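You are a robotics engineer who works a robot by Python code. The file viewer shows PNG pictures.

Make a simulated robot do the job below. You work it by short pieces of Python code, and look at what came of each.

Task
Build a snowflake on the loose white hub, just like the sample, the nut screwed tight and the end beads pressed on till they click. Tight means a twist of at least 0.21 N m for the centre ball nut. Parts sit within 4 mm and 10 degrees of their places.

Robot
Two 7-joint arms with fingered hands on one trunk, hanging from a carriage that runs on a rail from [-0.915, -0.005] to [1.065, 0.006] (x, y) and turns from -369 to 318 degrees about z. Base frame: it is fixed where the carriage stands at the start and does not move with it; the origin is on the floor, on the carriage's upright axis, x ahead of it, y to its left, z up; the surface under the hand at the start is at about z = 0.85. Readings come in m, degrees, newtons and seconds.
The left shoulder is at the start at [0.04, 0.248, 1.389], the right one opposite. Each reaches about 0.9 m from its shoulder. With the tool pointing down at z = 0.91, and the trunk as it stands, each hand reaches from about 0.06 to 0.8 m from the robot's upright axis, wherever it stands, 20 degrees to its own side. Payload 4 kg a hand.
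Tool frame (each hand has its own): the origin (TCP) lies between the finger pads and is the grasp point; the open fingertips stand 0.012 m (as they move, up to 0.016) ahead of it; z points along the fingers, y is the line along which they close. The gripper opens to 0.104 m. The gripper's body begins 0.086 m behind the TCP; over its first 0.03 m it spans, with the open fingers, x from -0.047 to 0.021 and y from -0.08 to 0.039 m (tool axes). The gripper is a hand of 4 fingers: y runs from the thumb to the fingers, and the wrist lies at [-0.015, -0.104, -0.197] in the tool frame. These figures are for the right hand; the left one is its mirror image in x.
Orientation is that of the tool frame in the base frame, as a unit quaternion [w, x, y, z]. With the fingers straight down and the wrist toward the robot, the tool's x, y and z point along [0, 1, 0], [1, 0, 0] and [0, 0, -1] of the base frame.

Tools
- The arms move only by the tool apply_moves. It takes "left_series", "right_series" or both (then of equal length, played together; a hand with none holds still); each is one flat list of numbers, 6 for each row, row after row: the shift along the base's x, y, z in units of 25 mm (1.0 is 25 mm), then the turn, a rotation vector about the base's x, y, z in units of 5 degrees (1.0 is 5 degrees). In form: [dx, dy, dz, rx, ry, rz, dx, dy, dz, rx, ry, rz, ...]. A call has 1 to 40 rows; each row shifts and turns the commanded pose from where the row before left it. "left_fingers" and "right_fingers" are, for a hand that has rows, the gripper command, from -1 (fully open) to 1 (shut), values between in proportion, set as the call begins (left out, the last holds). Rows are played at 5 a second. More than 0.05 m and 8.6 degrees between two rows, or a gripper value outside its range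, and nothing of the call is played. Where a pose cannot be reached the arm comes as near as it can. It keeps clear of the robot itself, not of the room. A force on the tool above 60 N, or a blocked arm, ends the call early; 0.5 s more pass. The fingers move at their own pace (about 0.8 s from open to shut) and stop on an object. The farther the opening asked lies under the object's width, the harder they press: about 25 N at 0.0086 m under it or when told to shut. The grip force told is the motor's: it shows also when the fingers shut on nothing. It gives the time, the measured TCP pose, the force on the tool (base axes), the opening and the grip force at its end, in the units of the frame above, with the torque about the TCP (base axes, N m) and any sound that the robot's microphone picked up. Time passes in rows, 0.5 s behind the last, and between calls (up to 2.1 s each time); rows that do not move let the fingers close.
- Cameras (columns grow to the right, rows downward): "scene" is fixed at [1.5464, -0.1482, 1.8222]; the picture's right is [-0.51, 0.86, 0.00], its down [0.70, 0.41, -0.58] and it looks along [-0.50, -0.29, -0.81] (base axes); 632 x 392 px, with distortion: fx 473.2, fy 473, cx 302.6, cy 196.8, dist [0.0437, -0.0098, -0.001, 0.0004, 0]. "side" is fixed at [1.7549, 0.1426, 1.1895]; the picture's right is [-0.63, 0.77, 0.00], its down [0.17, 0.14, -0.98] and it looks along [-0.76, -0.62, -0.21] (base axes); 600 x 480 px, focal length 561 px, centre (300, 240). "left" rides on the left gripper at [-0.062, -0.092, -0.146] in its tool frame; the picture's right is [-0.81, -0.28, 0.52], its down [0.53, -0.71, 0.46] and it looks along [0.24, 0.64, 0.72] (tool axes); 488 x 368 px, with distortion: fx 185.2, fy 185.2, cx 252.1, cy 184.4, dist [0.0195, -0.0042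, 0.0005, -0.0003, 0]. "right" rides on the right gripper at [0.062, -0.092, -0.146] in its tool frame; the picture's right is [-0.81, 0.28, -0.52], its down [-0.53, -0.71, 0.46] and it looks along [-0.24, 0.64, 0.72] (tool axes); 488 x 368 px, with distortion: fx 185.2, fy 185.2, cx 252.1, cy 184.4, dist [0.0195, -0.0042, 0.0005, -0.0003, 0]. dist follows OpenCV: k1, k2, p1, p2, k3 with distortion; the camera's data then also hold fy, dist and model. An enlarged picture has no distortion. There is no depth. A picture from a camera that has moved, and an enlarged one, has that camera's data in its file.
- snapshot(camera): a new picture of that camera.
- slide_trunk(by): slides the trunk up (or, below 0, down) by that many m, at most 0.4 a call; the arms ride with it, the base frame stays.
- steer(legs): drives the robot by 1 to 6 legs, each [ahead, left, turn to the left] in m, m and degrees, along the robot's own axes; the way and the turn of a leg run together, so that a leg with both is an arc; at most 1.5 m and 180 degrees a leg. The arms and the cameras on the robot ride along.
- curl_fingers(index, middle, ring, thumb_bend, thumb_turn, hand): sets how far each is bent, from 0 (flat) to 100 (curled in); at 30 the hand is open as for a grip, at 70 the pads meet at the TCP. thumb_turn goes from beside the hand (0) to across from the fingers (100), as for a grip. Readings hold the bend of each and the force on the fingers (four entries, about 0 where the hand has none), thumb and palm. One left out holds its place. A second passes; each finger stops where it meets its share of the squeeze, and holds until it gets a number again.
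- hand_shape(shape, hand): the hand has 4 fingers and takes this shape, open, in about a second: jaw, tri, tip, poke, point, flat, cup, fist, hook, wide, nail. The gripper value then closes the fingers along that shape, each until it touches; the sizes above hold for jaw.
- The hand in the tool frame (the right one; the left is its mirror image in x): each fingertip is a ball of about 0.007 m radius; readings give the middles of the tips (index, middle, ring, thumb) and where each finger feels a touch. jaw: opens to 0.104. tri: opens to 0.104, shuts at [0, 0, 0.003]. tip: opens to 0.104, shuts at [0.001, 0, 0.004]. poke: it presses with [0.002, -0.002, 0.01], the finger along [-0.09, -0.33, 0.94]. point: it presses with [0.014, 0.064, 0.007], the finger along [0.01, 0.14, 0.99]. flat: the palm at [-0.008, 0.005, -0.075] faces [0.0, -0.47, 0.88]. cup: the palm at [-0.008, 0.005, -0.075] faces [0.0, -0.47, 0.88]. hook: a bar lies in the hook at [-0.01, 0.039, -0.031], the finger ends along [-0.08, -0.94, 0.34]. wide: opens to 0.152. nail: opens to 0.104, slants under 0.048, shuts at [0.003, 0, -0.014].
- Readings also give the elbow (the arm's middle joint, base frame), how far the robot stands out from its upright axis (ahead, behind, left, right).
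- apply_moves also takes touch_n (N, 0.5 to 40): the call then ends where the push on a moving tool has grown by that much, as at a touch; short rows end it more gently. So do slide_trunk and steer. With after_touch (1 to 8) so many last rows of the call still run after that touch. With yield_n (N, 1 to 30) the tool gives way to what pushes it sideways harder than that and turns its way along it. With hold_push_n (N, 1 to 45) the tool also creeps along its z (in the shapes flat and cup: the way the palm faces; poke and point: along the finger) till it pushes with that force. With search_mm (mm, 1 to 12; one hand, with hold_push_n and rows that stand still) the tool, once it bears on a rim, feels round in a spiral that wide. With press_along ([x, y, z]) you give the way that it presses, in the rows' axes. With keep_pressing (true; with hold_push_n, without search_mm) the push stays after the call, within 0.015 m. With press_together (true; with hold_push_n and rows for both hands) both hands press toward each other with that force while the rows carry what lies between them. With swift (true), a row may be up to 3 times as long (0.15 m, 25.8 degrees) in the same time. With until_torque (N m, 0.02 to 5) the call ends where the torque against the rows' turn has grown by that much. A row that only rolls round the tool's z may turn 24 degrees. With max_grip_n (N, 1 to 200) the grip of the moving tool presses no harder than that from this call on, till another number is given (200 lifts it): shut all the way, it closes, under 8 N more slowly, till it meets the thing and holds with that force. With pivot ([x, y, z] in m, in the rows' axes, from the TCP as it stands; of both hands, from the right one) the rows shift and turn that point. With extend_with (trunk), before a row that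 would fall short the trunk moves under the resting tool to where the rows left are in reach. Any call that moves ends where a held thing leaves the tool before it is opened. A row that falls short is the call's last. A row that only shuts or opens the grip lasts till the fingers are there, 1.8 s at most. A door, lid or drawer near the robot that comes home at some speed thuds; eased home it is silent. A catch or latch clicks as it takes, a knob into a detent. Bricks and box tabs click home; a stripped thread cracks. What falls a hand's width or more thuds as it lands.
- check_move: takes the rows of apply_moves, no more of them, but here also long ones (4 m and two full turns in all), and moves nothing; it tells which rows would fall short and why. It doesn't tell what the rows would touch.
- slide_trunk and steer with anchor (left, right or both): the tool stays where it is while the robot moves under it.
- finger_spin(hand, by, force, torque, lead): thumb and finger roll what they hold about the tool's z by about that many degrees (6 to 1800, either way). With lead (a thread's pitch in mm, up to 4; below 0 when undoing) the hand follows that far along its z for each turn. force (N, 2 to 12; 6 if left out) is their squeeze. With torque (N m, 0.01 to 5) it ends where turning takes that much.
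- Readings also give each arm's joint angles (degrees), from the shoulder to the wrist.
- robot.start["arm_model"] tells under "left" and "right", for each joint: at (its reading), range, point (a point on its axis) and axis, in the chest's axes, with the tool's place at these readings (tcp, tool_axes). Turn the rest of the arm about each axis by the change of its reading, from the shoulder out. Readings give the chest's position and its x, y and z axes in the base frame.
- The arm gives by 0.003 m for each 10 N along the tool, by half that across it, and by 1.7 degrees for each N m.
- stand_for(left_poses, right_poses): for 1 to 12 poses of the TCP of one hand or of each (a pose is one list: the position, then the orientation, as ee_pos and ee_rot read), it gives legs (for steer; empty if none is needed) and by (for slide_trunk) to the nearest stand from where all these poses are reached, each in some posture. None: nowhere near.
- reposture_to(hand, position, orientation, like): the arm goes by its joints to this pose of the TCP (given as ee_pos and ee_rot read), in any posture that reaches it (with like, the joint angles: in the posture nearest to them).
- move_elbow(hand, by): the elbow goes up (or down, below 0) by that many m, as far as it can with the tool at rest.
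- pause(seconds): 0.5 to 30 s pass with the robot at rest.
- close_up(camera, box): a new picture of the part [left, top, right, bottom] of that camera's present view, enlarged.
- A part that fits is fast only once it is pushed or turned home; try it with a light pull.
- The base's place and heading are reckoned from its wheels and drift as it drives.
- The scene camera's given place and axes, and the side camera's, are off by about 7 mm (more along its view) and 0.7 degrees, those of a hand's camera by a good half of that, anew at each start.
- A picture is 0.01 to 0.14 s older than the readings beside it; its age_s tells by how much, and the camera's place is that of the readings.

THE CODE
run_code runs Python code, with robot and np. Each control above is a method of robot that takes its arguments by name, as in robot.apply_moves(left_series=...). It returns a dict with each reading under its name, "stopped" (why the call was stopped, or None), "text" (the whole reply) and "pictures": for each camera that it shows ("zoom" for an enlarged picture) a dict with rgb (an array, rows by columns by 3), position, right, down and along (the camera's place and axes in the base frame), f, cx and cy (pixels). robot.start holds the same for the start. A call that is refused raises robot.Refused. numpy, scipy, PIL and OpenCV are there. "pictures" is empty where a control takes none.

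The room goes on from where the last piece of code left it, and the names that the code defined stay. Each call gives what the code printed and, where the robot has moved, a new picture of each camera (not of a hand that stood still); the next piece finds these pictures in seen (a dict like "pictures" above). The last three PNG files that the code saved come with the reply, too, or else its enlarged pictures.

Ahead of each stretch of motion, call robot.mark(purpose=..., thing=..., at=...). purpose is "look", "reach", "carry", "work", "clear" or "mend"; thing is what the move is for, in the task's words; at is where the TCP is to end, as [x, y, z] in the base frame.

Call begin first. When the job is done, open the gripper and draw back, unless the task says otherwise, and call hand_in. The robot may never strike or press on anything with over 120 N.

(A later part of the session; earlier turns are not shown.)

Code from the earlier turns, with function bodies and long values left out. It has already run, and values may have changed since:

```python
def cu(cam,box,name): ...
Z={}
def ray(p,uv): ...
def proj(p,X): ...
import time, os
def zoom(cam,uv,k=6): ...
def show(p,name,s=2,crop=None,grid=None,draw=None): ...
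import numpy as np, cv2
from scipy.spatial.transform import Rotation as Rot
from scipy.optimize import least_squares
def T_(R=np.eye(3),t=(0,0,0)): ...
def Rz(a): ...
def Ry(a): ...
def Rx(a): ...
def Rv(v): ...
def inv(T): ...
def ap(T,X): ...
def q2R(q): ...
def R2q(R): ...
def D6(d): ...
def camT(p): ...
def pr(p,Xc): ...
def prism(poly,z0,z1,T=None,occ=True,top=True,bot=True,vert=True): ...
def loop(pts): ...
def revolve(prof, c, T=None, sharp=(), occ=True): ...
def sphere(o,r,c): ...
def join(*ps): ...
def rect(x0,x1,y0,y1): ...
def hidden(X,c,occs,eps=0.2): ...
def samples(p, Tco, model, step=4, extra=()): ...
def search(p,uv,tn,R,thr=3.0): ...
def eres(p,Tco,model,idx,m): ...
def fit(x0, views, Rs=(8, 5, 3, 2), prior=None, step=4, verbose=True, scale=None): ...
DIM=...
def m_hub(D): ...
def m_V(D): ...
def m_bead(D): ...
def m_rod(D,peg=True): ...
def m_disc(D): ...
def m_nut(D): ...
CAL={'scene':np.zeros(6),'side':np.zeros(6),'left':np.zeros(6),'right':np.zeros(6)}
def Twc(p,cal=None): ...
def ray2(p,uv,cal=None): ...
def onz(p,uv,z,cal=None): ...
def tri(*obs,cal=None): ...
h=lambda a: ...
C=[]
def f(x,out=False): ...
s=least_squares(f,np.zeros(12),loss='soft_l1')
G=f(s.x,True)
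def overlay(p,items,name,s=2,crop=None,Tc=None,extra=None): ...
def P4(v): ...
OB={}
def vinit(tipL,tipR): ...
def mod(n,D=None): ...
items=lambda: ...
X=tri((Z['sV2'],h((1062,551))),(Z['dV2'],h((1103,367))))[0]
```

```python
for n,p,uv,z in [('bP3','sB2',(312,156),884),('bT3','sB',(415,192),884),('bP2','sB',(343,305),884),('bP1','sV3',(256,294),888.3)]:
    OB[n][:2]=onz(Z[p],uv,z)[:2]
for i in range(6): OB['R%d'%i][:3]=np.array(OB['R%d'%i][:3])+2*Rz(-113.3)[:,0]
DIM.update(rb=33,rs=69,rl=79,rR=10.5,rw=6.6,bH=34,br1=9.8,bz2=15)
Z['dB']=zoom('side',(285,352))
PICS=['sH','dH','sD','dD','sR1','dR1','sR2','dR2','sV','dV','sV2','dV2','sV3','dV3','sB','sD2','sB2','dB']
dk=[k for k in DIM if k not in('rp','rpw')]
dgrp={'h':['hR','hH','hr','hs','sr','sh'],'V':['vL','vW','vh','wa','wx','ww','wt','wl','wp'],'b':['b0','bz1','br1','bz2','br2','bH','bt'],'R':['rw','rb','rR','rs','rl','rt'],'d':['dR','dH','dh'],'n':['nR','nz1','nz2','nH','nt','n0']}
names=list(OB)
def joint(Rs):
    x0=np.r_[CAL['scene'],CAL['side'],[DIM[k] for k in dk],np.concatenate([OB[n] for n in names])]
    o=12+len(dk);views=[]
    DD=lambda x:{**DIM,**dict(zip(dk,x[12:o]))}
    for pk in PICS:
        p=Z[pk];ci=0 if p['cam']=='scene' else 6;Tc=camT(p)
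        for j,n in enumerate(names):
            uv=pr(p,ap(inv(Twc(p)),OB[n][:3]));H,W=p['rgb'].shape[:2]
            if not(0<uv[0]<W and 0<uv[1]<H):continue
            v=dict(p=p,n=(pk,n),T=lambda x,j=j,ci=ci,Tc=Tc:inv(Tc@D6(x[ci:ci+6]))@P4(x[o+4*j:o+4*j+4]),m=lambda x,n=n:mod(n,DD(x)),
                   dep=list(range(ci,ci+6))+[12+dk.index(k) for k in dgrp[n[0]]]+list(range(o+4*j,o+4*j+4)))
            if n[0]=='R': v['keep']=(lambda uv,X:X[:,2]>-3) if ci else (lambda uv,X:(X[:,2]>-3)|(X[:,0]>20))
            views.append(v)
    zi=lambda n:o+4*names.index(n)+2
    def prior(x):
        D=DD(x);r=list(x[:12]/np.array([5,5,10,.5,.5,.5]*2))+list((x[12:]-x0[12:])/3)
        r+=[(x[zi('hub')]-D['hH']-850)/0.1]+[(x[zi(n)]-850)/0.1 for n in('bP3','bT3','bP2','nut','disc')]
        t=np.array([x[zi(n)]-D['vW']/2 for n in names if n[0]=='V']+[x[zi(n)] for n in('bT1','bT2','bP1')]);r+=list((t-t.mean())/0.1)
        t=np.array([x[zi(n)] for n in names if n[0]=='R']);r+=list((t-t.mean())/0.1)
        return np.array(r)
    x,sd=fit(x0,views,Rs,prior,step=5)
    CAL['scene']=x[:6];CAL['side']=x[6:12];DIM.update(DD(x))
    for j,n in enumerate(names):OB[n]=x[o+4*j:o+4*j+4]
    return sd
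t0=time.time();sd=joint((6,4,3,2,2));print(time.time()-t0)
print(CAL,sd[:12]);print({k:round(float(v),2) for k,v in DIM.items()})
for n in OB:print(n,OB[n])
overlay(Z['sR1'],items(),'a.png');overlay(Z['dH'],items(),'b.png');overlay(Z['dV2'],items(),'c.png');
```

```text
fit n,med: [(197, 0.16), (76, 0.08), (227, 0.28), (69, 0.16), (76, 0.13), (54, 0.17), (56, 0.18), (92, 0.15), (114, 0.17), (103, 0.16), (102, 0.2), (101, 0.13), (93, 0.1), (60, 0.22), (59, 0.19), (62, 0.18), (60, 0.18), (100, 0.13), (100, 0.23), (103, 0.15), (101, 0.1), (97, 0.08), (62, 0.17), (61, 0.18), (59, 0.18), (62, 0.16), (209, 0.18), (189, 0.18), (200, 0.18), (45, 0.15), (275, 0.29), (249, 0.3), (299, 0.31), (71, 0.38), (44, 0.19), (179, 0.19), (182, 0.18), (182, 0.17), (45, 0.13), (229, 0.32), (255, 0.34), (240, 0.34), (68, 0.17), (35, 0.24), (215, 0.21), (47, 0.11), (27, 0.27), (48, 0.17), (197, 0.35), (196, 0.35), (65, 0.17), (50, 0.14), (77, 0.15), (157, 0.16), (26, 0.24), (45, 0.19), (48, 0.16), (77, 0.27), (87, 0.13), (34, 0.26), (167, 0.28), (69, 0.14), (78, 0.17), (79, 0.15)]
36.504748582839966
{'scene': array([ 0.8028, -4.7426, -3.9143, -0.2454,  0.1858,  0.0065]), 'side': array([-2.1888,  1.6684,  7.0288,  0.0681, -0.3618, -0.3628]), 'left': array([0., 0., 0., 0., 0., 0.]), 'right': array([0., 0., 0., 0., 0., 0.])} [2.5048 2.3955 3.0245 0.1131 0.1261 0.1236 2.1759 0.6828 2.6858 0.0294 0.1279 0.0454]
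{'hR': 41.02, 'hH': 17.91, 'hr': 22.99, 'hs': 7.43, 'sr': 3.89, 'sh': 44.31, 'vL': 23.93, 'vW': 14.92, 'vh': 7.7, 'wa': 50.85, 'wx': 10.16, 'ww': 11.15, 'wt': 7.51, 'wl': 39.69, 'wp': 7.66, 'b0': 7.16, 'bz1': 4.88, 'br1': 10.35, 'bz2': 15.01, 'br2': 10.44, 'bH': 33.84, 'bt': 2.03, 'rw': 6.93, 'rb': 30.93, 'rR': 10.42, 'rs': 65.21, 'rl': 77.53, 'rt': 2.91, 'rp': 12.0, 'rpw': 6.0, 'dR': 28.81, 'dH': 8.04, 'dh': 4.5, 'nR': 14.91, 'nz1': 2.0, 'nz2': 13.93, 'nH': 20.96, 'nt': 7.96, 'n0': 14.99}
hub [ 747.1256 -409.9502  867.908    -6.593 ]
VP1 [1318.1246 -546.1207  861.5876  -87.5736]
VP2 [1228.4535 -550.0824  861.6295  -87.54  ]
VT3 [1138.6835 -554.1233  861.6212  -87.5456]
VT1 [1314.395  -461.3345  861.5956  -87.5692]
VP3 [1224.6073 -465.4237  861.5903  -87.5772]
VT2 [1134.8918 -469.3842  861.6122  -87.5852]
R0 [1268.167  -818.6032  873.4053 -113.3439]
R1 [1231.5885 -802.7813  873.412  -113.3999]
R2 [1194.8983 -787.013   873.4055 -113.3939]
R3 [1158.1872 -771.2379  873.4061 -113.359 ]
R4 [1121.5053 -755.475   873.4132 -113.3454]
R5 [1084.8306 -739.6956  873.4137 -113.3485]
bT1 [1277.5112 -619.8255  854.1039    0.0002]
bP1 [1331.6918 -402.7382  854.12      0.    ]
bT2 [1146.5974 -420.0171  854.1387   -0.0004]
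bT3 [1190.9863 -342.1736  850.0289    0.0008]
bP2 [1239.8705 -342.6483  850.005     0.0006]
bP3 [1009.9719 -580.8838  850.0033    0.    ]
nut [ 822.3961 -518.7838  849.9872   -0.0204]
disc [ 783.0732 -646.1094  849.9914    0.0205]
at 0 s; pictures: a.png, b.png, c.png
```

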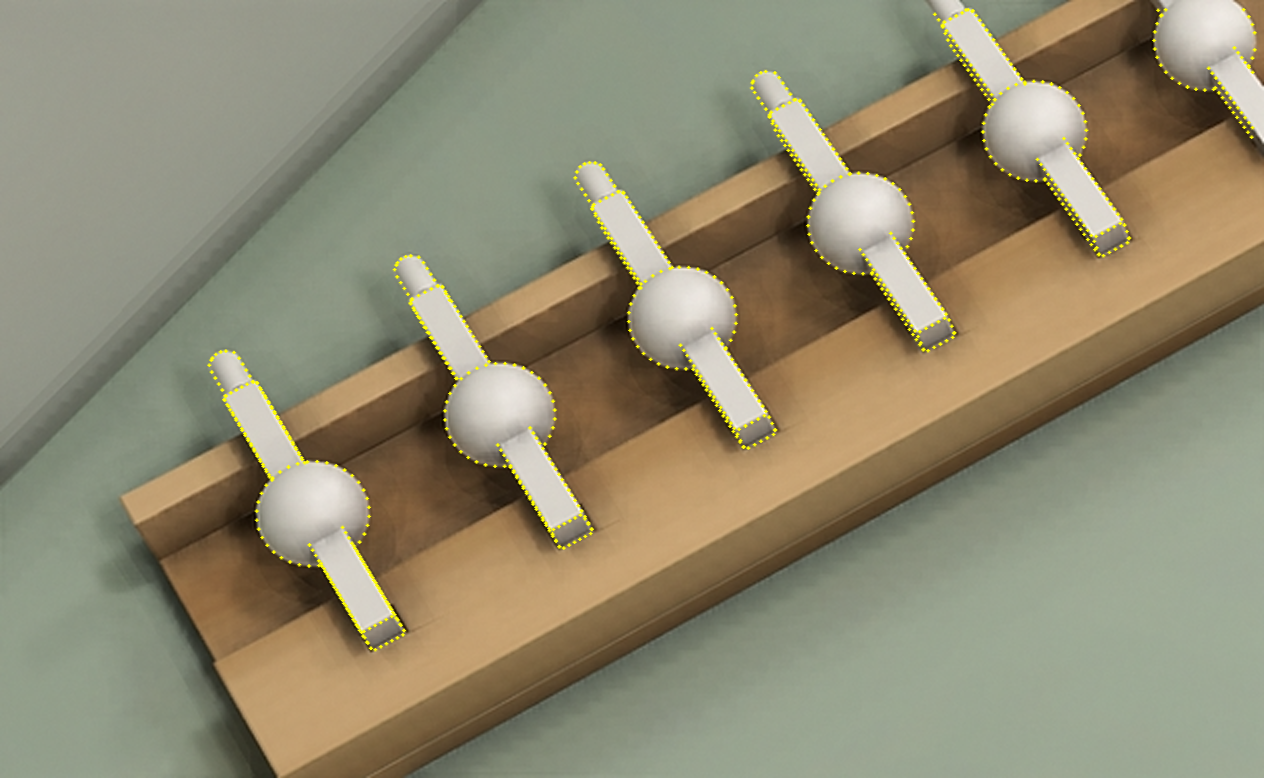

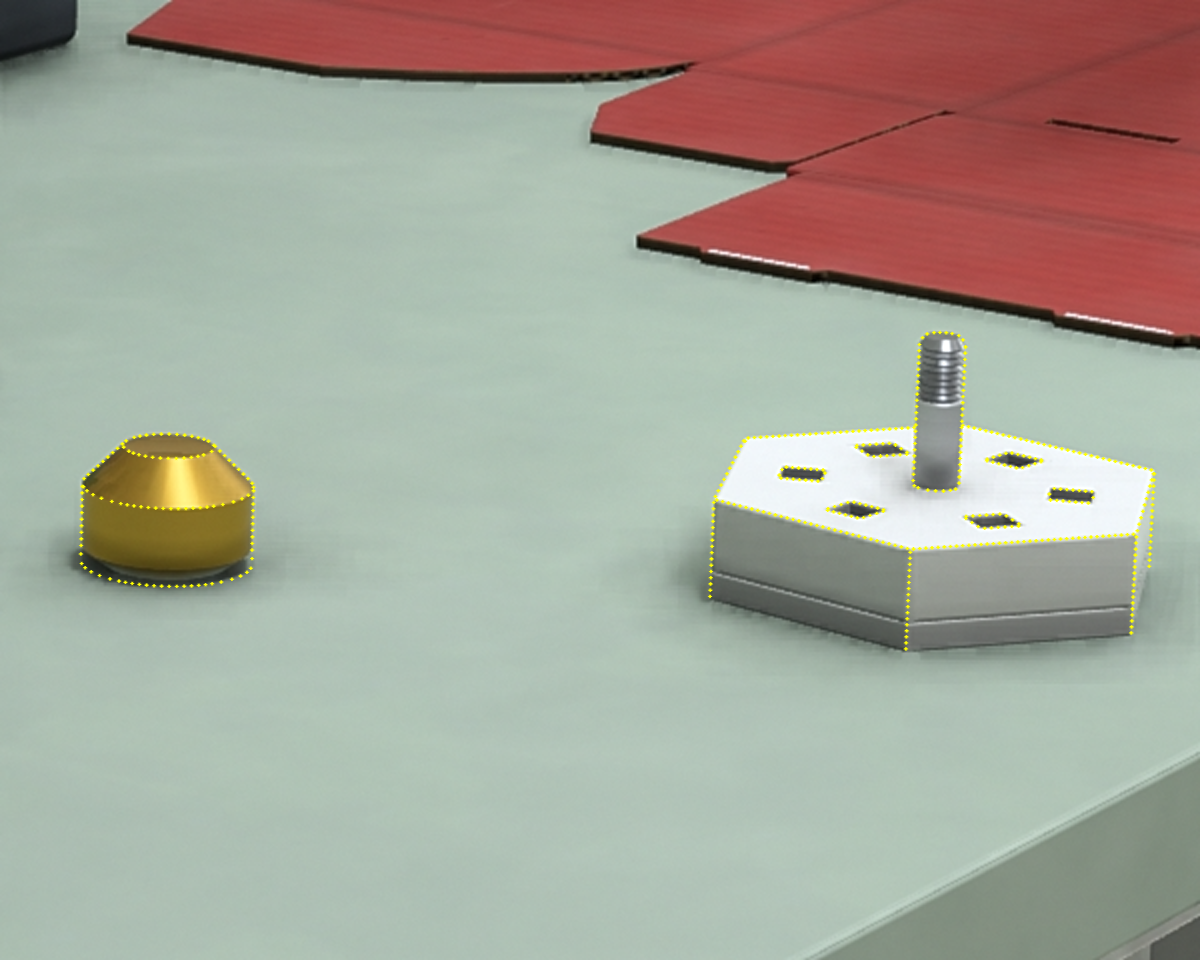

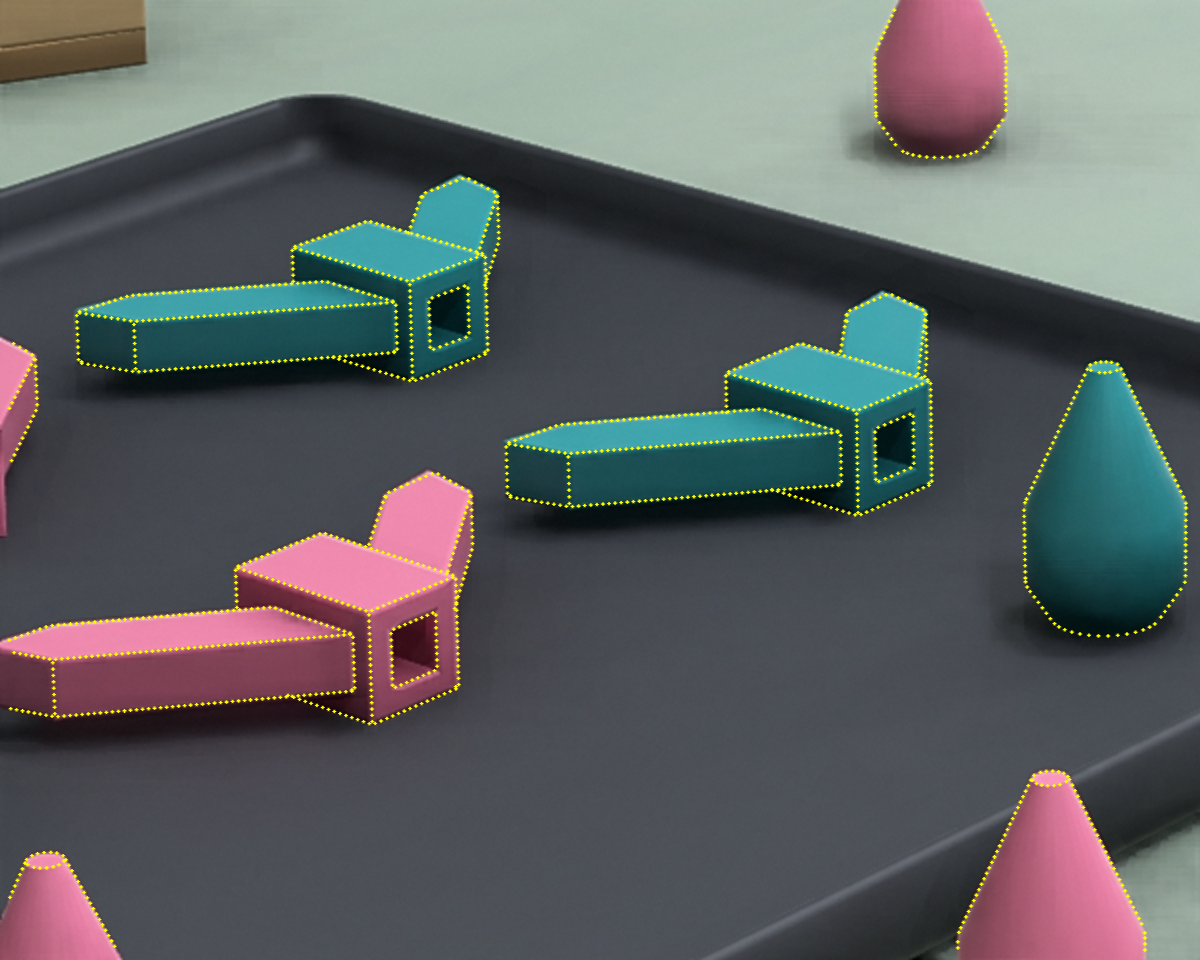

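```python
DIM['n0']=11.5
# sample board corners
Z['sS']=zoom('scene',(228,70),3);Z['dS']=zoom('side',(245,205),3)
Z['sS1']=zoom('scene',(228,55));Z['sS2']=zoom('scene',(232,90));Z['dS1']=zoom('side',(252,180));Z['dS2']=zoom('side',(252,200))
Z['sHand']=zoom('scene',(590,35),4);Z['dHand']=zoom('side',(460,80),4)
show(Z['sS'],'a.png',1.5);show(Z['dS'],'b.png',1.5);show(Z['dHand'],'c.png',1.5);
```

```text
at 0 s; pictures: a.png, b.png, c.png
```

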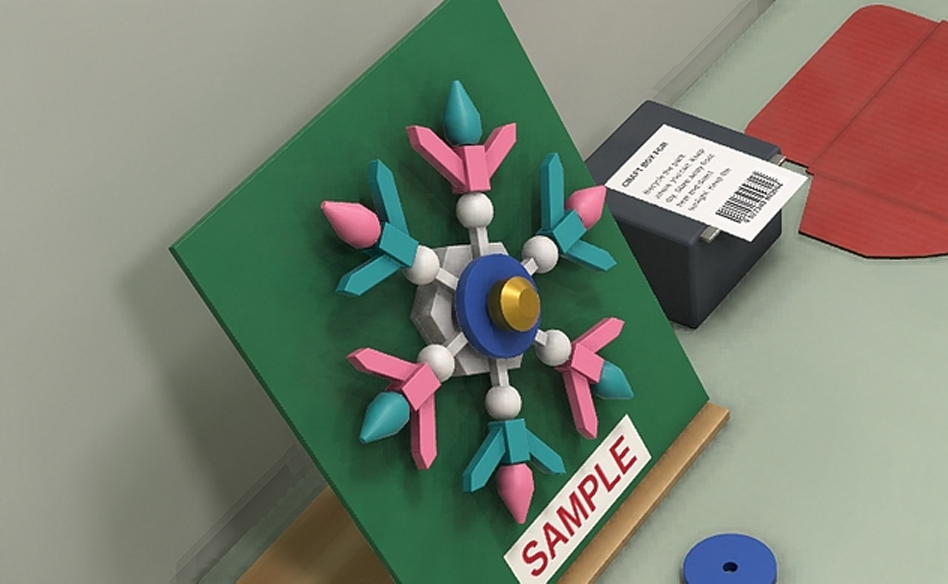

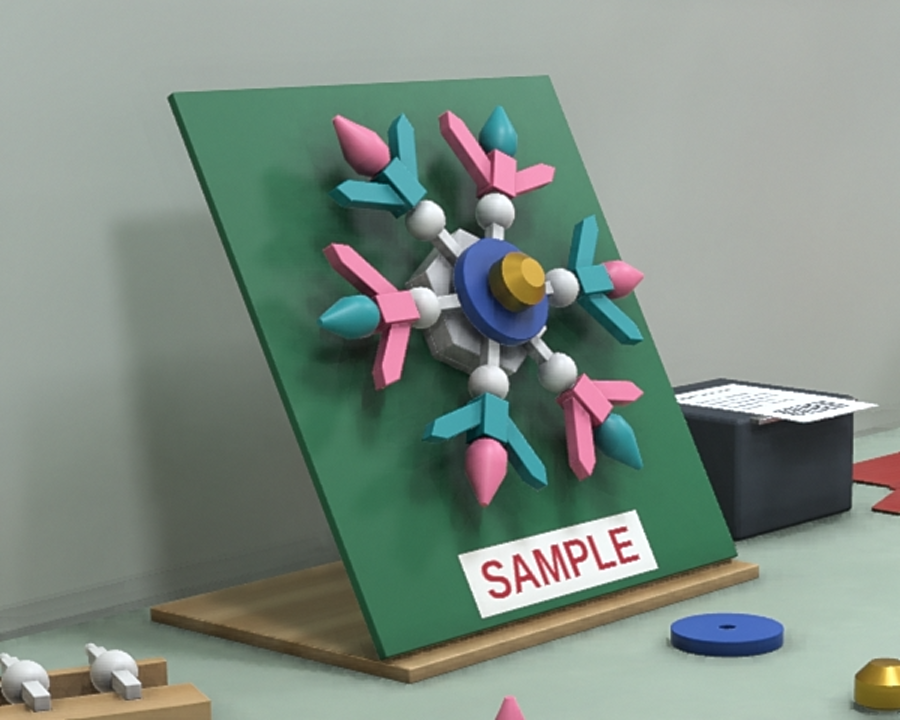

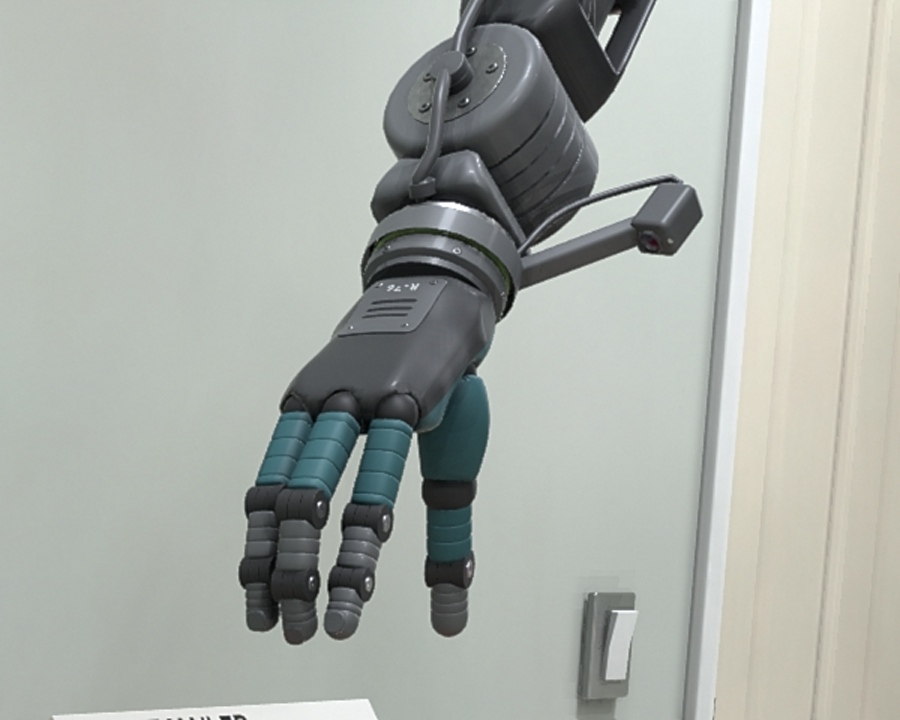

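```python
g=lambda a:np.array(a)/1.5
for n,a,b in [('top L',(176,250),(175,96)),('bot R',(709,398),(738,553)),('base R',(729,407),(759,566))]:
    X,e=tri((Z['sS'],g(a)),(Z['dS'],g(b)));print(n,X,np.abs(e).max())
print('base front L',onz(Z['dS'],g((410,682)),850),'base back L',onz(Z['dS'],g((151,620)),850),'board foot L',onz(Z['dS'],g((385,657)),858))
balls=np.array([tri((Z['sS'],g(a)),(Z['dS'],g(b)))[0] for a,b in [((475,209),(495,211)),((422,264),(426,219)),((436,361),(420,308)),((504,401),(488,383)),((553,347),(557,372)),((539,254),(560,287))]])
c=balls.mean(0);ex=balls[0]-c;ex/=np.linalg.norm(ex);ez=np.cross(ex,balls[1]-c);ez/=np.linalg.norm(ez);print(c,ez,np.linalg.norm(balls-c,axis=1))
Ts0=T_(np.c_[ex,np.cross(ez,ex),ez],c-3.5*ez)
def xf(T,m,c):
    A,B,M,o=m(ap(inv(T),c));return ap(T,A),ap(T,B),M,[ap(T,q) for q in o]
def m_flake(rz=3.5,rv=64,rbd=88.3,zd=7,zn=15,D=None):
    D=D or DIM
    def f(c):
        ps=[m_hub({**D,'sh':20})(c)]
        for k in range(6):
            R=T_(Rz(60*k))
            ps+=[xf(R@T_(t=(D['hr'],0,rz)),m_rod(D,False),c),xf(R@T_(t=(rv,0,rz)),m_V(D),c),xf(R@T_(Ry(90),(rbd,0,rz)),m_bead(D),c)]
        ps+=[xf(T_(t=(0,0,zd)),m_disc(D),c),xf(T_(t=(0,0,zn)),m_nut(D),c)]
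        return join(*ps)
    return f
vs=[dict(p=Z[k],T=lambda x,k=k:inv(Twc(Z[k]))@Ts0@D6(x[:6]),m=lambda x:m_flake(*x[6:])) for k in('sS1','sS2','dS1','dS2')]
x,sd=fit([0]*6+[3.5,64,88.3,7,15],vs,(8,5,3,2));print(x,sd)
overlay(Z['dS2'],[(Ts0@D6(x[:6]),m_flake(*x[6:]))],'a.png');overlay(Z['sS2'],[(Ts0@D6(x[:6]),m_flake(*x[6:]))],'b.png');
show(Z['dH'],'c.png',8,crop=(430,155,510,255),grid=10);
# table edges
for uv in [(1264,462),(1087,778)]: print('edge',onz(Z['sH'],h(uv),850))
```

```text
top L [ 946.6043 -866.9779 1123.1035] 0.381755657173926
bot R [ 664.5333 -734.7807  862.4335] 0.1356872350276035
base R [ 659.3597 -723.1886  855.7898] 0.2012347809034054
base front L [ 939.2646 -715.6947  850.    ] base back L [ 945.7738 -903.8161  850.    ] board foot L [ 935.8689 -736.4102  858.    ]
[ 804.8656 -788.9654 1017.1183] [-0.0342  0.8909  0.4529] [53.5608 53.4029 51.9582 53.2625 53.5363 53.0415]
fit n,med: [(1389, 0.34), (1464, 0.36), (1826, 0.38), (1912, 0.39)]
[-0.7257 -0.0264 -0.5031 -1.0965  0.5926 -0.5397  3.9283 63.6234 89.1663  7.7046 15.9889] [0.0283 0.0451 0.1161 0.0288 0.0307 0.0176 0.1103 0.0317 0.0832 0.137  0.1455]
edge [ 716.7925 -333.7163  850.    ]
edge [ 817.3793 -331.0412  850.    ]
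at 0 s; pictures: a.png, b.png, c.png
```

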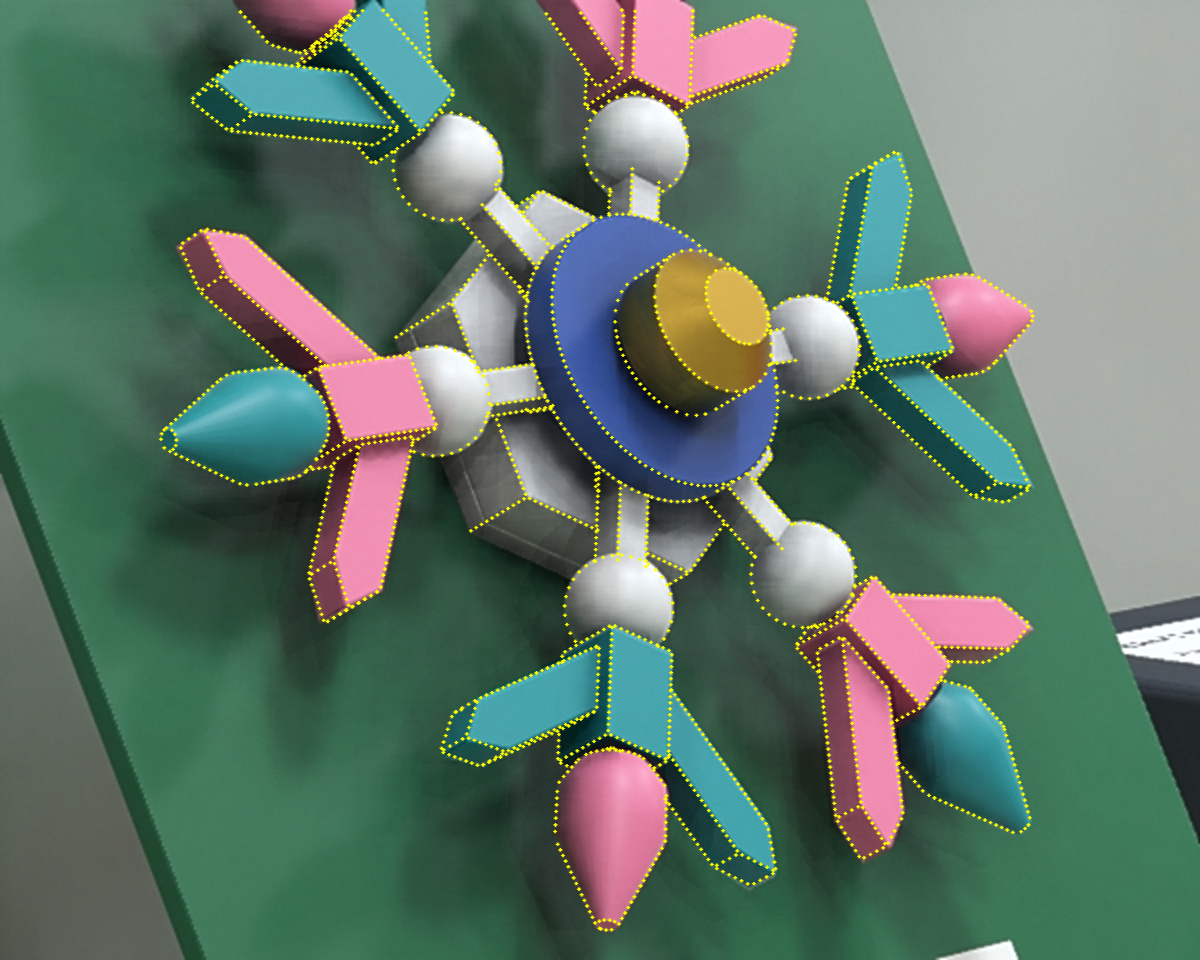

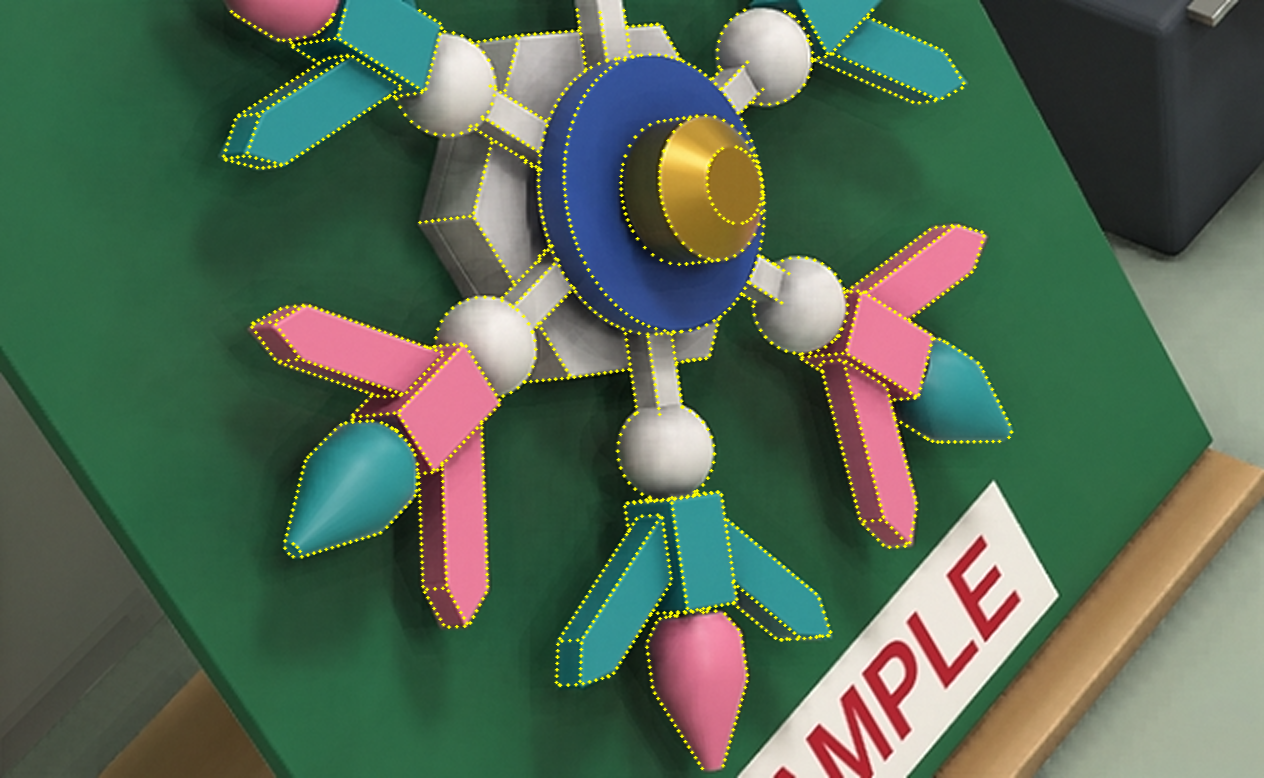

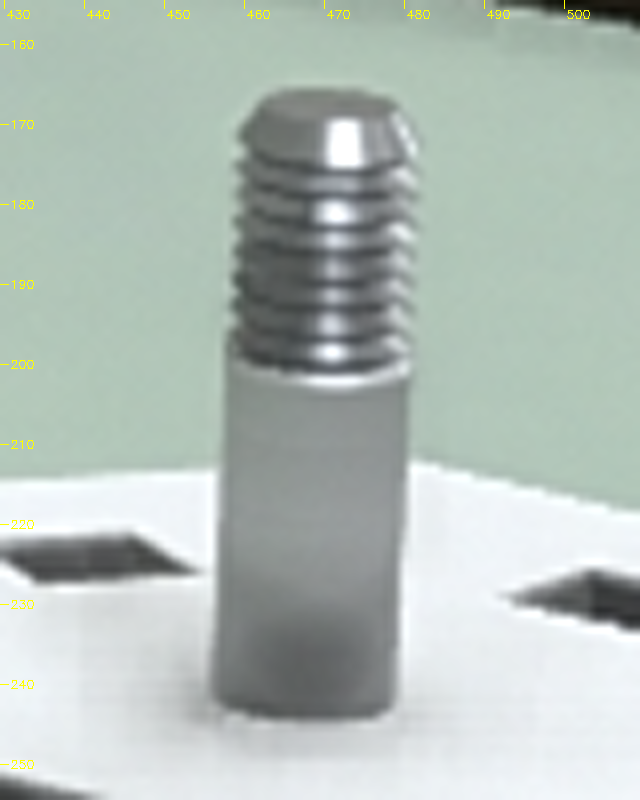

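```python
AM=robot.start['arm_model']
class Arm:
    def __init__(s,h):
        m=AM[h];s.h=h;s.q0=np.array(m['at']);s.rng=np.array(m['range']);s.P=np.array(m['point'])*1000;a=np.array(m['axis']);s.A=a/np.linalg.norm(a,axis=1)[:,None]
        U,_,Vt=np.linalg.svd(np.array(m['tool_axes']).T);s.T0=T_(U@Vt,np.array(m['tcp'])*1000)
        s.K=[np.array([[0,-a[2],a[1]],[a[2],0,-a[0]],[-a[1],a[0],0]]) for a in s.A];s.K2=[k@k for k in s.K]
    def fk(s,q,full=False):
        R=np.eye(3);t=np.zeros(3);P=np.zeros((7,3));A=np.zeros((7,3));d=np.radians(np.asarray(q)-s.q0)
        for i in range(7):
            P[i]=R@s.P[i]+t;A[i]=R@s.A[i]
            R=R@(np.eye(3)+np.sin(d[i])*s.K[i]+(1-np.cos(d[i]))*s.K2[i]);t=P[i]-R@s.P[i]
        T=T_(R@s.T0[:3,:3],R@s.T0[:3,3]+t)
        return (T,P,A) if full else T
    def ik(s,Tt,q,it=60,center=0.1):
        q=np.array(q,float);mid=s.rng.mean(1);hw=(s.rng[:,1]-s.rng[:,0])/2
        for k in range(it):
            T,P,A=s.fk(q,True);E=Tt[:3,:3]@T[:3,:3].T
            v=np.array([E[2,1]-E[1,2],E[0,2]-E[2,0],E[1,0]-E[0,1]])/2;sn=np.linalg.norm(v);an=np.arctan2(sn,(np.trace(E)-1)/2)
            e=np.r_[(Tt[:3,3]-T[:3,3])/200,v*an/max(sn,1e-9)]
            J=np.vstack([np.cross(A,T[:3,3]-P).T/200,A.T])
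            Ji=J.T@np.linalg.inv(J@J.T+(0.002+0.05*min(e@e,1))*np.eye(6));u=(q-mid)/hw
            dq=Ji@e
            if k<it-8: dq+=(np.eye(7)-np.linalg.pinv(J)@J)@(-center*u**5*3)
            dq*=min(1,0.5/max(abs(dq).max(),1e-9));q=np.clip(q+np.degrees(dq),s.rng[:,0],s.rng[:,1])
        return q,np.linalg.norm(e)*200,np.minimum(q-s.rng[:,0],s.rng[:,1]-q).min()
ARM={k:Arm(k) for k in('left','right')}
def chest(x,hd,z): return T_(Rz(hd),(x,x*0.0056,z))
def tool(p,psi,tilt=0,roll=0):
    # psi: direction of tool y; tilt about tool y (z leans toward +x), roll about tool x
    y=Rz(psi)[:,0];z=np.array([0,0,-1.]);return T_(np.c_[np.cross(y,z),y,z]@Ry(tilt)@Rx(roll),p)
rs=np.random.RandomState(1)
def best(h,Tc,Tt,n=6):
    a=ARM[h];Tl=inv(Tc)@Tt;res=[]
    w=ap(Tl,[0.015*1000*(1 if h=='left' else -1),-104,-197])
    if np.linalg.norm(w-a.P[1])>700: return None,-99
    for i in range(n):
        q0=a.q0 if i==0 else rs.uniform(a.rng[:,0],a.rng[:,1])*0.8
        q,e,m=a.ik(Tl,q0,40)
        if e<1:res.append((m,q))
    if not res:return None,-9
    m,q=max(res,key=lambda t:t[0]);return q,m
ball=lambda i:ap(P4(OB['R%d'%i]),[31,0,0])
for args in [dict(left_poses=[list(ball(i)/1000)+R2q(tool([0,0,0],psi)[:3,:3]) for i in(0,5)]) for psi in(-23.4,156.6)]+[dict(right_poses=[list(ball(i)/1000)+R2q(tool([0,0,0],psi)[:3,:3]) for i in(0,5)]) for psi in(-23.4,156.6)]:
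    r=robot.stand_for(**{k:[[float(u) for u in w] for w in v] for k,v in args.items()});print(list(args),r['text'] if isinstance(r,dict) else r)
t0=time.time()
for hnd,x,hd,z in [('left',1065,-135,1250),('left',1065,-160,1250),('left',1065,-180,1250),('left',1000,-160,1250),('right',1065,-20,1250),('right',1065,-45,1250),('right',1065,0,1250)]:
    print(hnd,x,hd,z,[[int(best(hnd,chest(x,hd,z),tool(ball(i),psi,t))[1]) for i in(0,5)] for psi,t in[(-23.4,0),(-23.4,-20),(156.6,0),(156.6,20),(156.6,35)]])
print(time.time()-t0)
```

```text
['left_poses'] legs: None
by: None
['left_poses'] legs: None
by: None
['right_poses'] legs: [[1.0443, 0.0061, 0.0]]
by: -0.3
['right_poses'] legs: None
by: None
left 1065 -135 1250 [[36, 19], [39, 28], [-99, 34], [-9, 58], [37, 42]]
left 1065 -160 1250 [[41, 32], [41, 20], [-99, 47], [10, 37], [34, 35]]
left 1065 -180 1250 [[40, 36], [42, 26], [-99, 26], [-99, 23], [-9, 33]]
left 1000 -160 1250 [[41, 33], [42, 23], [-99, 44], [-99, 34], [-9, 35]]
right 1065 -20 1250 [[4, 34], [61, 32], [-99, 32], [-99, 27], [-9, 14]]
right 1065 -45 1250 [[-9, 33], [22, 40], [-99, 12], [-99, 17], [-99, 17]]
right 1065 0 1250 [[43, 36], [44, 34], [-99, 38], [31, 36], [40, 37]]
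9.577720642089844
at 0 s; pictures: scene, side
```

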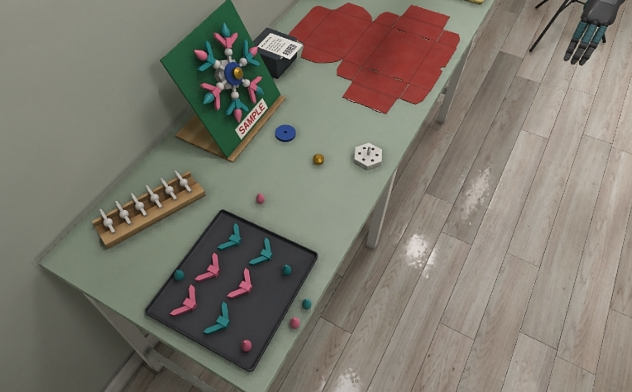

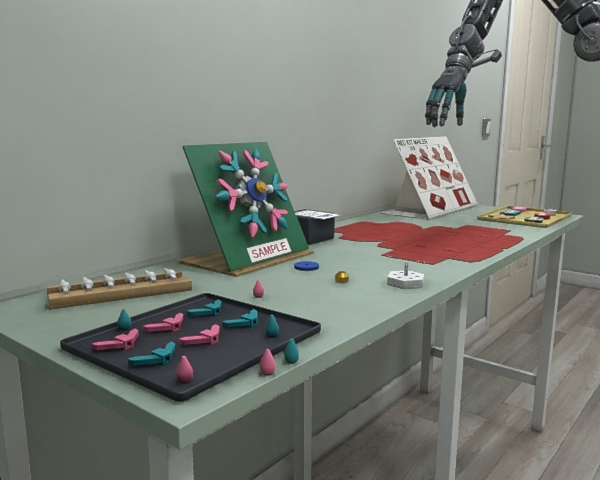

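```python
from scipy.spatial.transform import Slerp
HUB=np.array(OB['hub'][:3])
def interp(Ta,Tb,n):
    rv=Rot.from_matrix(Tb[:3,:3]@Ta[:3,:3].T).as_rotvec()
    return [T_(Rot.from_rotvec(rv*t).as_matrix()@Ta[:3,:3],Ta[:3,3]*(1-t)+Tb[:3,3]*t) for t in np.arange(1,n+1)/n]
def follow(h,Tc,q,Ts,it=14):
    a=ARM[h];out=[]
    for T in Ts:
        q,e,m=a.ik(inv(Tc)@T,q,it);out.append((q,e,m))
    return out
def hubball(d): return HUB+54*Rz(d)[:,0]+[0,0,3.5]
def lin(p0,s0,p1,s1,n=8): return [tool(np.array(p0)*(1-t)+np.array(p1)*t,s0*(1-t)+s1*t) for t in np.arange(1,n+1)/n]
plan=[(0,-23.4,-126.6,-36.6),(1,-23.4,173.4,-96.6),(2,-23.4,113.4,-156.6),(3,-203.4,53.4,-36.6),(3,-23.4,53.4,-216.6),(3,-203.4,-126.6,-216.6),(4,-203.4,-66.6,-156.6),(5,-203.4,-6.6,-96.6)]
for x,hd,z in [(1065,-150,1250),(1065,-150,1300),(1065,-135,1250),(1065,-165,1280),(1030,-150,1280)]:
    Tc=chest(x,hd,z);a=ARM['left'];T0=Tc@a.fk(a.q0);print(x,hd,z)
    for i,s0,d,s1 in plan:
        o=follow('left',Tc,a.q0,lin(T0[:3,3],hd,ball(i),s0));q=o[-1][0];o2=follow('left',Tc,q,lin(ball(i),s0,hubball(d),s1))
        el=lambda q:ap(Tc,a.fk(q,True)[1][3]).round()
        print('  ',i,s0,d,s1,'e',round(o[-1][1],1),round(max(t[1] for t in o2),1),'m',int(o[-1][2]),int(min(t[2] for t in o2)),q.round(),o2[-1][0].round(),el(q),el(o2[-1][0]))
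print(onz(Z['s_rods'],(280,0),850),onz(Z['s_rods'],(0,280),850))
```

```text
1065 -150 1250
   0 -23.4 -126.6 -36.6 e 0.0 2.2 m 29 0 [ 25.  28.  60.  69. -40. -86.  57.] [  29.  -23.    7.   78.  -62. -115.   98.] [1133. -446. 1008.] [ 943. -210. 1003.]
   1 -23.4 173.4 -96.6 e 0.0 0.0 m 27 13 [ 27.  23.  60.  74. -45. -87.  57.] [  13.   -8.  -18.  101.  -39. -100.   60.] [1104. -431. 1000.] [1043. -232.  944.]
   2 -23.4 113.4 -156.6 e 0.0 0.0 m 26 14 [ 29.  18.  59.  78. -49. -88.  58.] [  2.  14. -20. 121.   3. -82.  18.] [1078. -416.  994.] [1153. -309.  934.]
   3 -203.4 53.4 -36.6 e 0.0 53.1 m 23 0 [   4.   67.   11.   40.  100.  -91. -105.] [  11.  -23.   -5.   98.  -68. -115.   96.] [1272. -509. 1132.] [1017. -159.  963.]
   3 -23.4 53.4 -216.6 e 0.0 0.0 m 25 13 [ 31.  13.  57.  81. -52. -90.  59.] [  6.  37. -17. 116.  61. -76. -36.] [1055. -401.  991.] [1198. -422.  991.]
   3 -203.4 -126.6 -216.6 e 0.0 0.0 m 23 30 [   4.   67.   11.   40.  100.  -91. -105.] [ 28.  43. -32.  94.  75. -69. -43.] [1272. -509. 1132.] [1139. -482. 1045.]
   4 -203.4 -66.6 -156.6 e 0.0 0.0 m 27 24 [ -2.  66.  15.  51. 101. -88. -98.] [  3.  39. -17. 120.  25. -72.  26.] [1283. -500. 1123.] [1216. -424.  996.]
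   5 -203.4 -6.6 -96.6 e 0.0 0.0 m 30 11 [ -4.  65.  14.  58. 101. -85. -92.] [  -1.    5.  -17.  122.  -32. -104.   60.] [1286. -496. 1118.] [1145. -255.  925.]
1065 -150 1300
   0 -23.4 -126.6 -36.6 e 0.0 0.0 m 32 2 [ 18.  30.  56.  63. -33. -82.  66.] [  28.  -20.    5.   72.  -56. -112.  105.] [1160. -440. 1051.] [ 955. -222. 1043.]
   1 -23.4 173.4 -96.6 e 0.0 0.0 m 30 16 [ 20.  25.  55.  69. -37. -85.  66.] [ 11.  -5. -19.  96. -36. -95.  66.] [1135. -425. 1040.] [1059. -240.  989.]
   2 -23.4 113.4 -156.6 e 0.0 0.0 m 28 20 [ 22.  20.  54.  72. -41. -87.  66.] [ -0.  16. -22. 115.   3. -74.  21.] [1110. -410. 1033.] [1170. -312.  985.]
   3 -203.4 53.4 -36.6 e 0.0 17.4 m 24 0 [  17.   63.    3.   27.   93.  -90. -113.] [   9.  -23.   -5.   93.  -61. -115.  104.] [1236. -516. 1168.] [1025. -155. 1010.]
   3 -23.4 53.4 -216.6 e 0.0 0.0 m 26 19 [ 24.  16.  53.  75. -45. -88.  68.] [  4.  37. -20. 111.  60. -70. -40.] [1087. -396. 1028.] [1205. -414. 1037.]
   3 -203.4 -126.6 -216.6 e 0.0 0.0 m 24 32 [  17.   63.    3.   27.   93.  -90. -113.] [ 24.  39. -31.  89.  72. -67. -49.] [1236. -516. 1168.] [1137. -462. 1073.]
   4 -203.4 -66.6 -156.6 e 0.0 0.0 m 28 29 [   6.   62.    8.   42.   97.  -86. -104.] [ -1.  33. -15. 114.  20. -67.  20.] [1259. -502. 1155.] [1217. -387. 1022.]
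   5 -203.4 -6.6 -96.6 e 0.0 0.0 m 32 19 [  2.  62.   7.  51.  99. -82. -97.] [ -5.   2. -16. 116. -34. -95.  62.] [1267. -496. 1150.] [1158. -233.  974.]
1065 -135 1250
   0 -23.4 -126.6 -36.6 e 0.0 8.6 m 31 0 [ 40.  21.  42.  58. -47. -83.  63.] [  39.  -23.  -12.   56.  -45. -115.  110.] [1160. -440. 1039.] [ 969. -254. 1040.]
   1 -23.4 173.4 -96.6 e 0.0 0.0 m 29 13 [ 40.  16.  41.  62. -49. -86.  64.] [ 23. -10. -34.  87. -31. -99.  66.] [1139. -426. 1029.] [1055. -252.  969.]
   2 -23.4 113.4 -156.6 e 0.0 0.0 m 26 18 [ 39.  12.  40.  65. -51. -88.  66.] [ 16.   9. -36. 108.   6. -80.  18.] [1120. -412. 1022.] [1157. -301.  946.]
   3 -203.4 53.4 -36.6 e 1.8 930.4 m 8 0 [  62.   48.  -30.   10.   84.  -92. -114.] [  75.  -23.  -75.    2.   37. -100.  121.] [1224. -512. 1164.] [ 906. -286. 1181.]
   3 -23.4 53.4 -216.6 e 0.0 0.0 m 24 20 [ 39.   8.  38.  68. -53. -91.  68.] [ 26.  26. -37. 103.  61. -78. -40.] [1102. -399. 1018.] [1195. -395.  991.]
   3 -203.4 -126.6 -216.6 e 1.8 0.0 m 8 27 [  62.   48.  -30.   10.   84.  -92. -114.] [ 48.  27. -52.  78.  78. -69. -49.] [1224. -512. 1164.] [1134. -452. 1061.]
   4 -203.4 -66.6 -156.6 e 0.0 0.0 m 24 35 [  48.   52.  -28.   33.   91.  -90. -101.] [ 30.  35. -45. 107.  29. -69.  28.] [1261. -497. 1130.] [1220. -427. 1018.]
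   5 -203.4 -6.6 -96.6 e 0.0 0.0 m 27 6 [ 44.  52. -28.  42.  93. -87. -94.] [  23.   17.  -47.  110.   -9. -108.   79.] [1269. -490. 1118.] [1163. -351.  967.]
1065 -165 1280
   0 -23.4 -126.6 -36.6 e 0.0 0.0 m 28 2 [ -7.  35.  74.  69. -18. -86.  66.] [  22.  -20.   22.   92.  -65. -112.   94.] [1167. -441. 1032.] [ 927. -183. 1005.]
   1 -23.4 173.4 -96.6 e 0.0 0.0 m 25 15 [ -3.  31.  72.  75. -22. -89.  66.] [  1.  -5.  -4. 112. -40. -97.  61.] [1143. -428. 1016.] [1047. -227.  957.]
   2 -23.4 113.4 -156.6 e 0.0 0.0 m 23 8 [  2.  26.  71.  80. -28. -92.  65.] [-15.  19.  -4. 129.   3. -76.  23.] [1113. -415. 1003.] [1168. -329.  975.]
   3 -203.4 53.4 -36.6 e 0.0 27.4 m 18 0 [ -28.   58.   58.   36.   88.  -96. -113.] [   4.  -23.    8.  109.  -66. -115.   97.] [1219. -510. 1141.] [1008. -139.  983.]
   3 -23.4 53.4 -216.6 e 0.0 0.0 m 22 10 [  8.  22.  70.  84. -35. -93.  64.] [-21.  34.   9. 124.  59. -73. -40.] [1079. -401.  994.] [1202. -406. 1020.]
   3 -203.4 -126.6 -216.6 e 0.0 0.0 m 18 21 [ -28.   58.   58.   36.   88.  -96. -113.] [ -4.  46.   1. 104.  72. -69. -45.] [1219. -510. 1141.] [1138. -474. 1054.]
   4 -203.4 -66.6 -156.6 e 0.0 0.0 m 20 17 [ -30.   53.   58.   49.   88.  -94. -104.] [-19.  13.  17. 127.  17. -73.   3.] [1232. -491. 1121.] [1186. -306.  975.]
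   5 -203.4 -6.6 -96.6 e 0.0 0.0 m 22 9 [-30.  50.  56.  58.  88. -92. -98.] [-17.  -3.   1. 130. -36. -94.  57.] [1235. -480. 1108.] [1147. -211.  961.]
1030 -150 1280
   0 -23.4 -126.6 -36.6 e 0.0 0.0 m 31 0 [ 16.  32.  59.  65. -31. -83.  62.] [  22.  -20.    4.   84.  -59. -114.   98.] [1142. -442. 1034.] [ 941. -204. 1009.]
   1 -23.4 173.4 -96.6 e 0.0 0.0 m 29 15 [ 19.  27.  59.  71. -36. -86.  61.] [  5.  -5. -18. 106. -38. -97.  61.] [1114. -427. 1021.] [1048. -226.  962.]
   2 -23.4 113.4 -156.6 e 0.0 0.0 m 27 13 [ 21.  21.  58.  76. -40. -87.  61.] [ -5.  18. -19. 123.   4. -77.  19.] [1086. -412. 1012.] [1164. -306.  966.]
   3 -203.4 53.4 -36.6 e 0.0 25.6 m 22 0 [  10.   65.   10.   29.   95.  -93. -114.] [   3.  -23.   -6.  103.  -65. -115.   98.] [1222. -513. 1157.] [1013. -141.  985.]
   3 -23.4 53.4 -216.6 e 0.0 0.0 m 26 14 [ 23.  16.  56.  79. -44. -89.  62.] [ -3.  39. -14. 118.  61. -73. -40.] [1061. -397. 1007.] [1203. -410. 1021.]
   3 -203.4 -126.6 -216.6 e 0.0 0.0 m 22 29 [  10.   65.   10.   29.   95.  -93. -114.] [ 19.  45. -27.  98.  74. -67. -46.] [1222. -513. 1157.] [1138. -471. 1062.]
   4 -203.4 -66.6 -156.6 e 0.0 0.0 m 25 22 [  -2.   64.   17.   44.   98.  -89. -105.] [ -8.  31.  -7. 122.  21. -70.  15.] [1245. -497. 1143.] [1210. -366.  998.]
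   5 -203.4 -6.6 -96.6 e 0.0 0.0 m 29 13 [ -6.  62.  18.  54.  99. -86. -98.] [-11.  -0. -12. 124. -36. -95.  56.] [1253. -489. 1135.] [1144. -207.  956.]
[1057.6968 -927.9347  850.    ] [1304.5132 -925.8121  850.    ]
at 0 s; pictures: none, as the robot has not moved
```

```python
LOG=[];ST={'r':robot.start}
def tcp(hd,r=None):
    r=r or ST['r'];return T_(q2R(r[hd+'_ee_rot']),np.array(r[hd+'_ee_pos'])*1000)
def rec(r,tag=''):
    ST['r']=r;LOG.append((tag,{k:v for k,v in r.items() if k!='pictures'}));return r
def hz(hd,uv,k=6):
    p=zoom(hd,uv,k);p['tcp']=tcp(hd);p['tips']=np.array(ST['r'][hd+'_fingertips'])*1000;return p
Z['l0']=hz('left',(375,60));Z['r0']=hz('right',(222,150));Z['r0b']=hz('right',(262,108))
Z['l0t']=hz('left',(275,280));Z['l0f']=hz('left',(235,172))
robot.mark(purpose='reach',thing='white rods in the rack',at=[0.70,-0.14,1.10])
r=rec(robot.steer(legs=[[1.05,0.006,0],[0,0,-148]]),'steer');print(r['text'])
```

```text
t: 11.4
left_ee_pos: [0.6897, -0.1388, 1.1011]
left_ee_rot: [0.0, 0.87, -0.492, 0.0]
left_force: [-0.1, -0.6, -0.6]
left_moment: [-0.01, -0.02, 0.01]
left_width: 0.1036
left_gripper_force: 0.1
left_shape: jaw
left_bend: [30.0, 30.0, 30.0, 30.0, 97.0]
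left_finger forces: [0.1, 0.1, 0.0, 0.0, 0.1, 0.0]
left_fingertips: [[-0.0064, 0.0583, 0.0031], [0.0107, 0.0589, 0.0038], [0.0283, 0.0599, 0.0001], [0.0007, -0.0595, 0.002]]
left_joint angles: [21.1, -0.5, -56.9, 120.4, -14.6, -111.3, 50.4]
left_elbow: [1.0176, -0.2712, 1.0931]
right_ee_pos: [0.4444, 0.2006, 1.1762]
right_ee_rot: [0.0, 0.87, -0.492, 0.001]
right_force: [-0.1, -0.2, -0.3]
right_moment: [-0.01, 0.0, 0.01]
right_width: 0.1034
right_gripper_force: 0.1
right_shape: jaw
right_bend: [30.0, 30.0, 30.0, 30.0, 97.0]
right_finger forces: [0.0, 0.0, 0.0, 0.0, 0.0, 0.1]
right_fingertips: [[0.006, 0.0573, 0.0033], [-0.0106, 0.0586, 0.0038], [-0.0278, 0.0586, -0.0001], [0.0001, -0.0591, 0.0019]]
right_joint angles: [-5.6, 145.4, -35.5, 124.7, 49.1, 4.0, 83.1]
right_elbow: [0.7435, 0.344, 1.6394]
trunk travel left (down, up): [-0.511, 0.252]
robot x, y, heading: [1.0478, 0.0037, -149.2]
stands out: [0.495, 0.094, 0.316, 0.544]
chest position: [1.0503, 0.0073, 1.3899]
chest axes: [[-0.857, -0.5153, 0.0], [0.5153, -0.857, -0.0001], [0.0, -0.0001, 1.0]]
at 11 s; pictures: scene, right, left, side, 050_zoom.png, 051_zoom.png, 052_zoom.png
```

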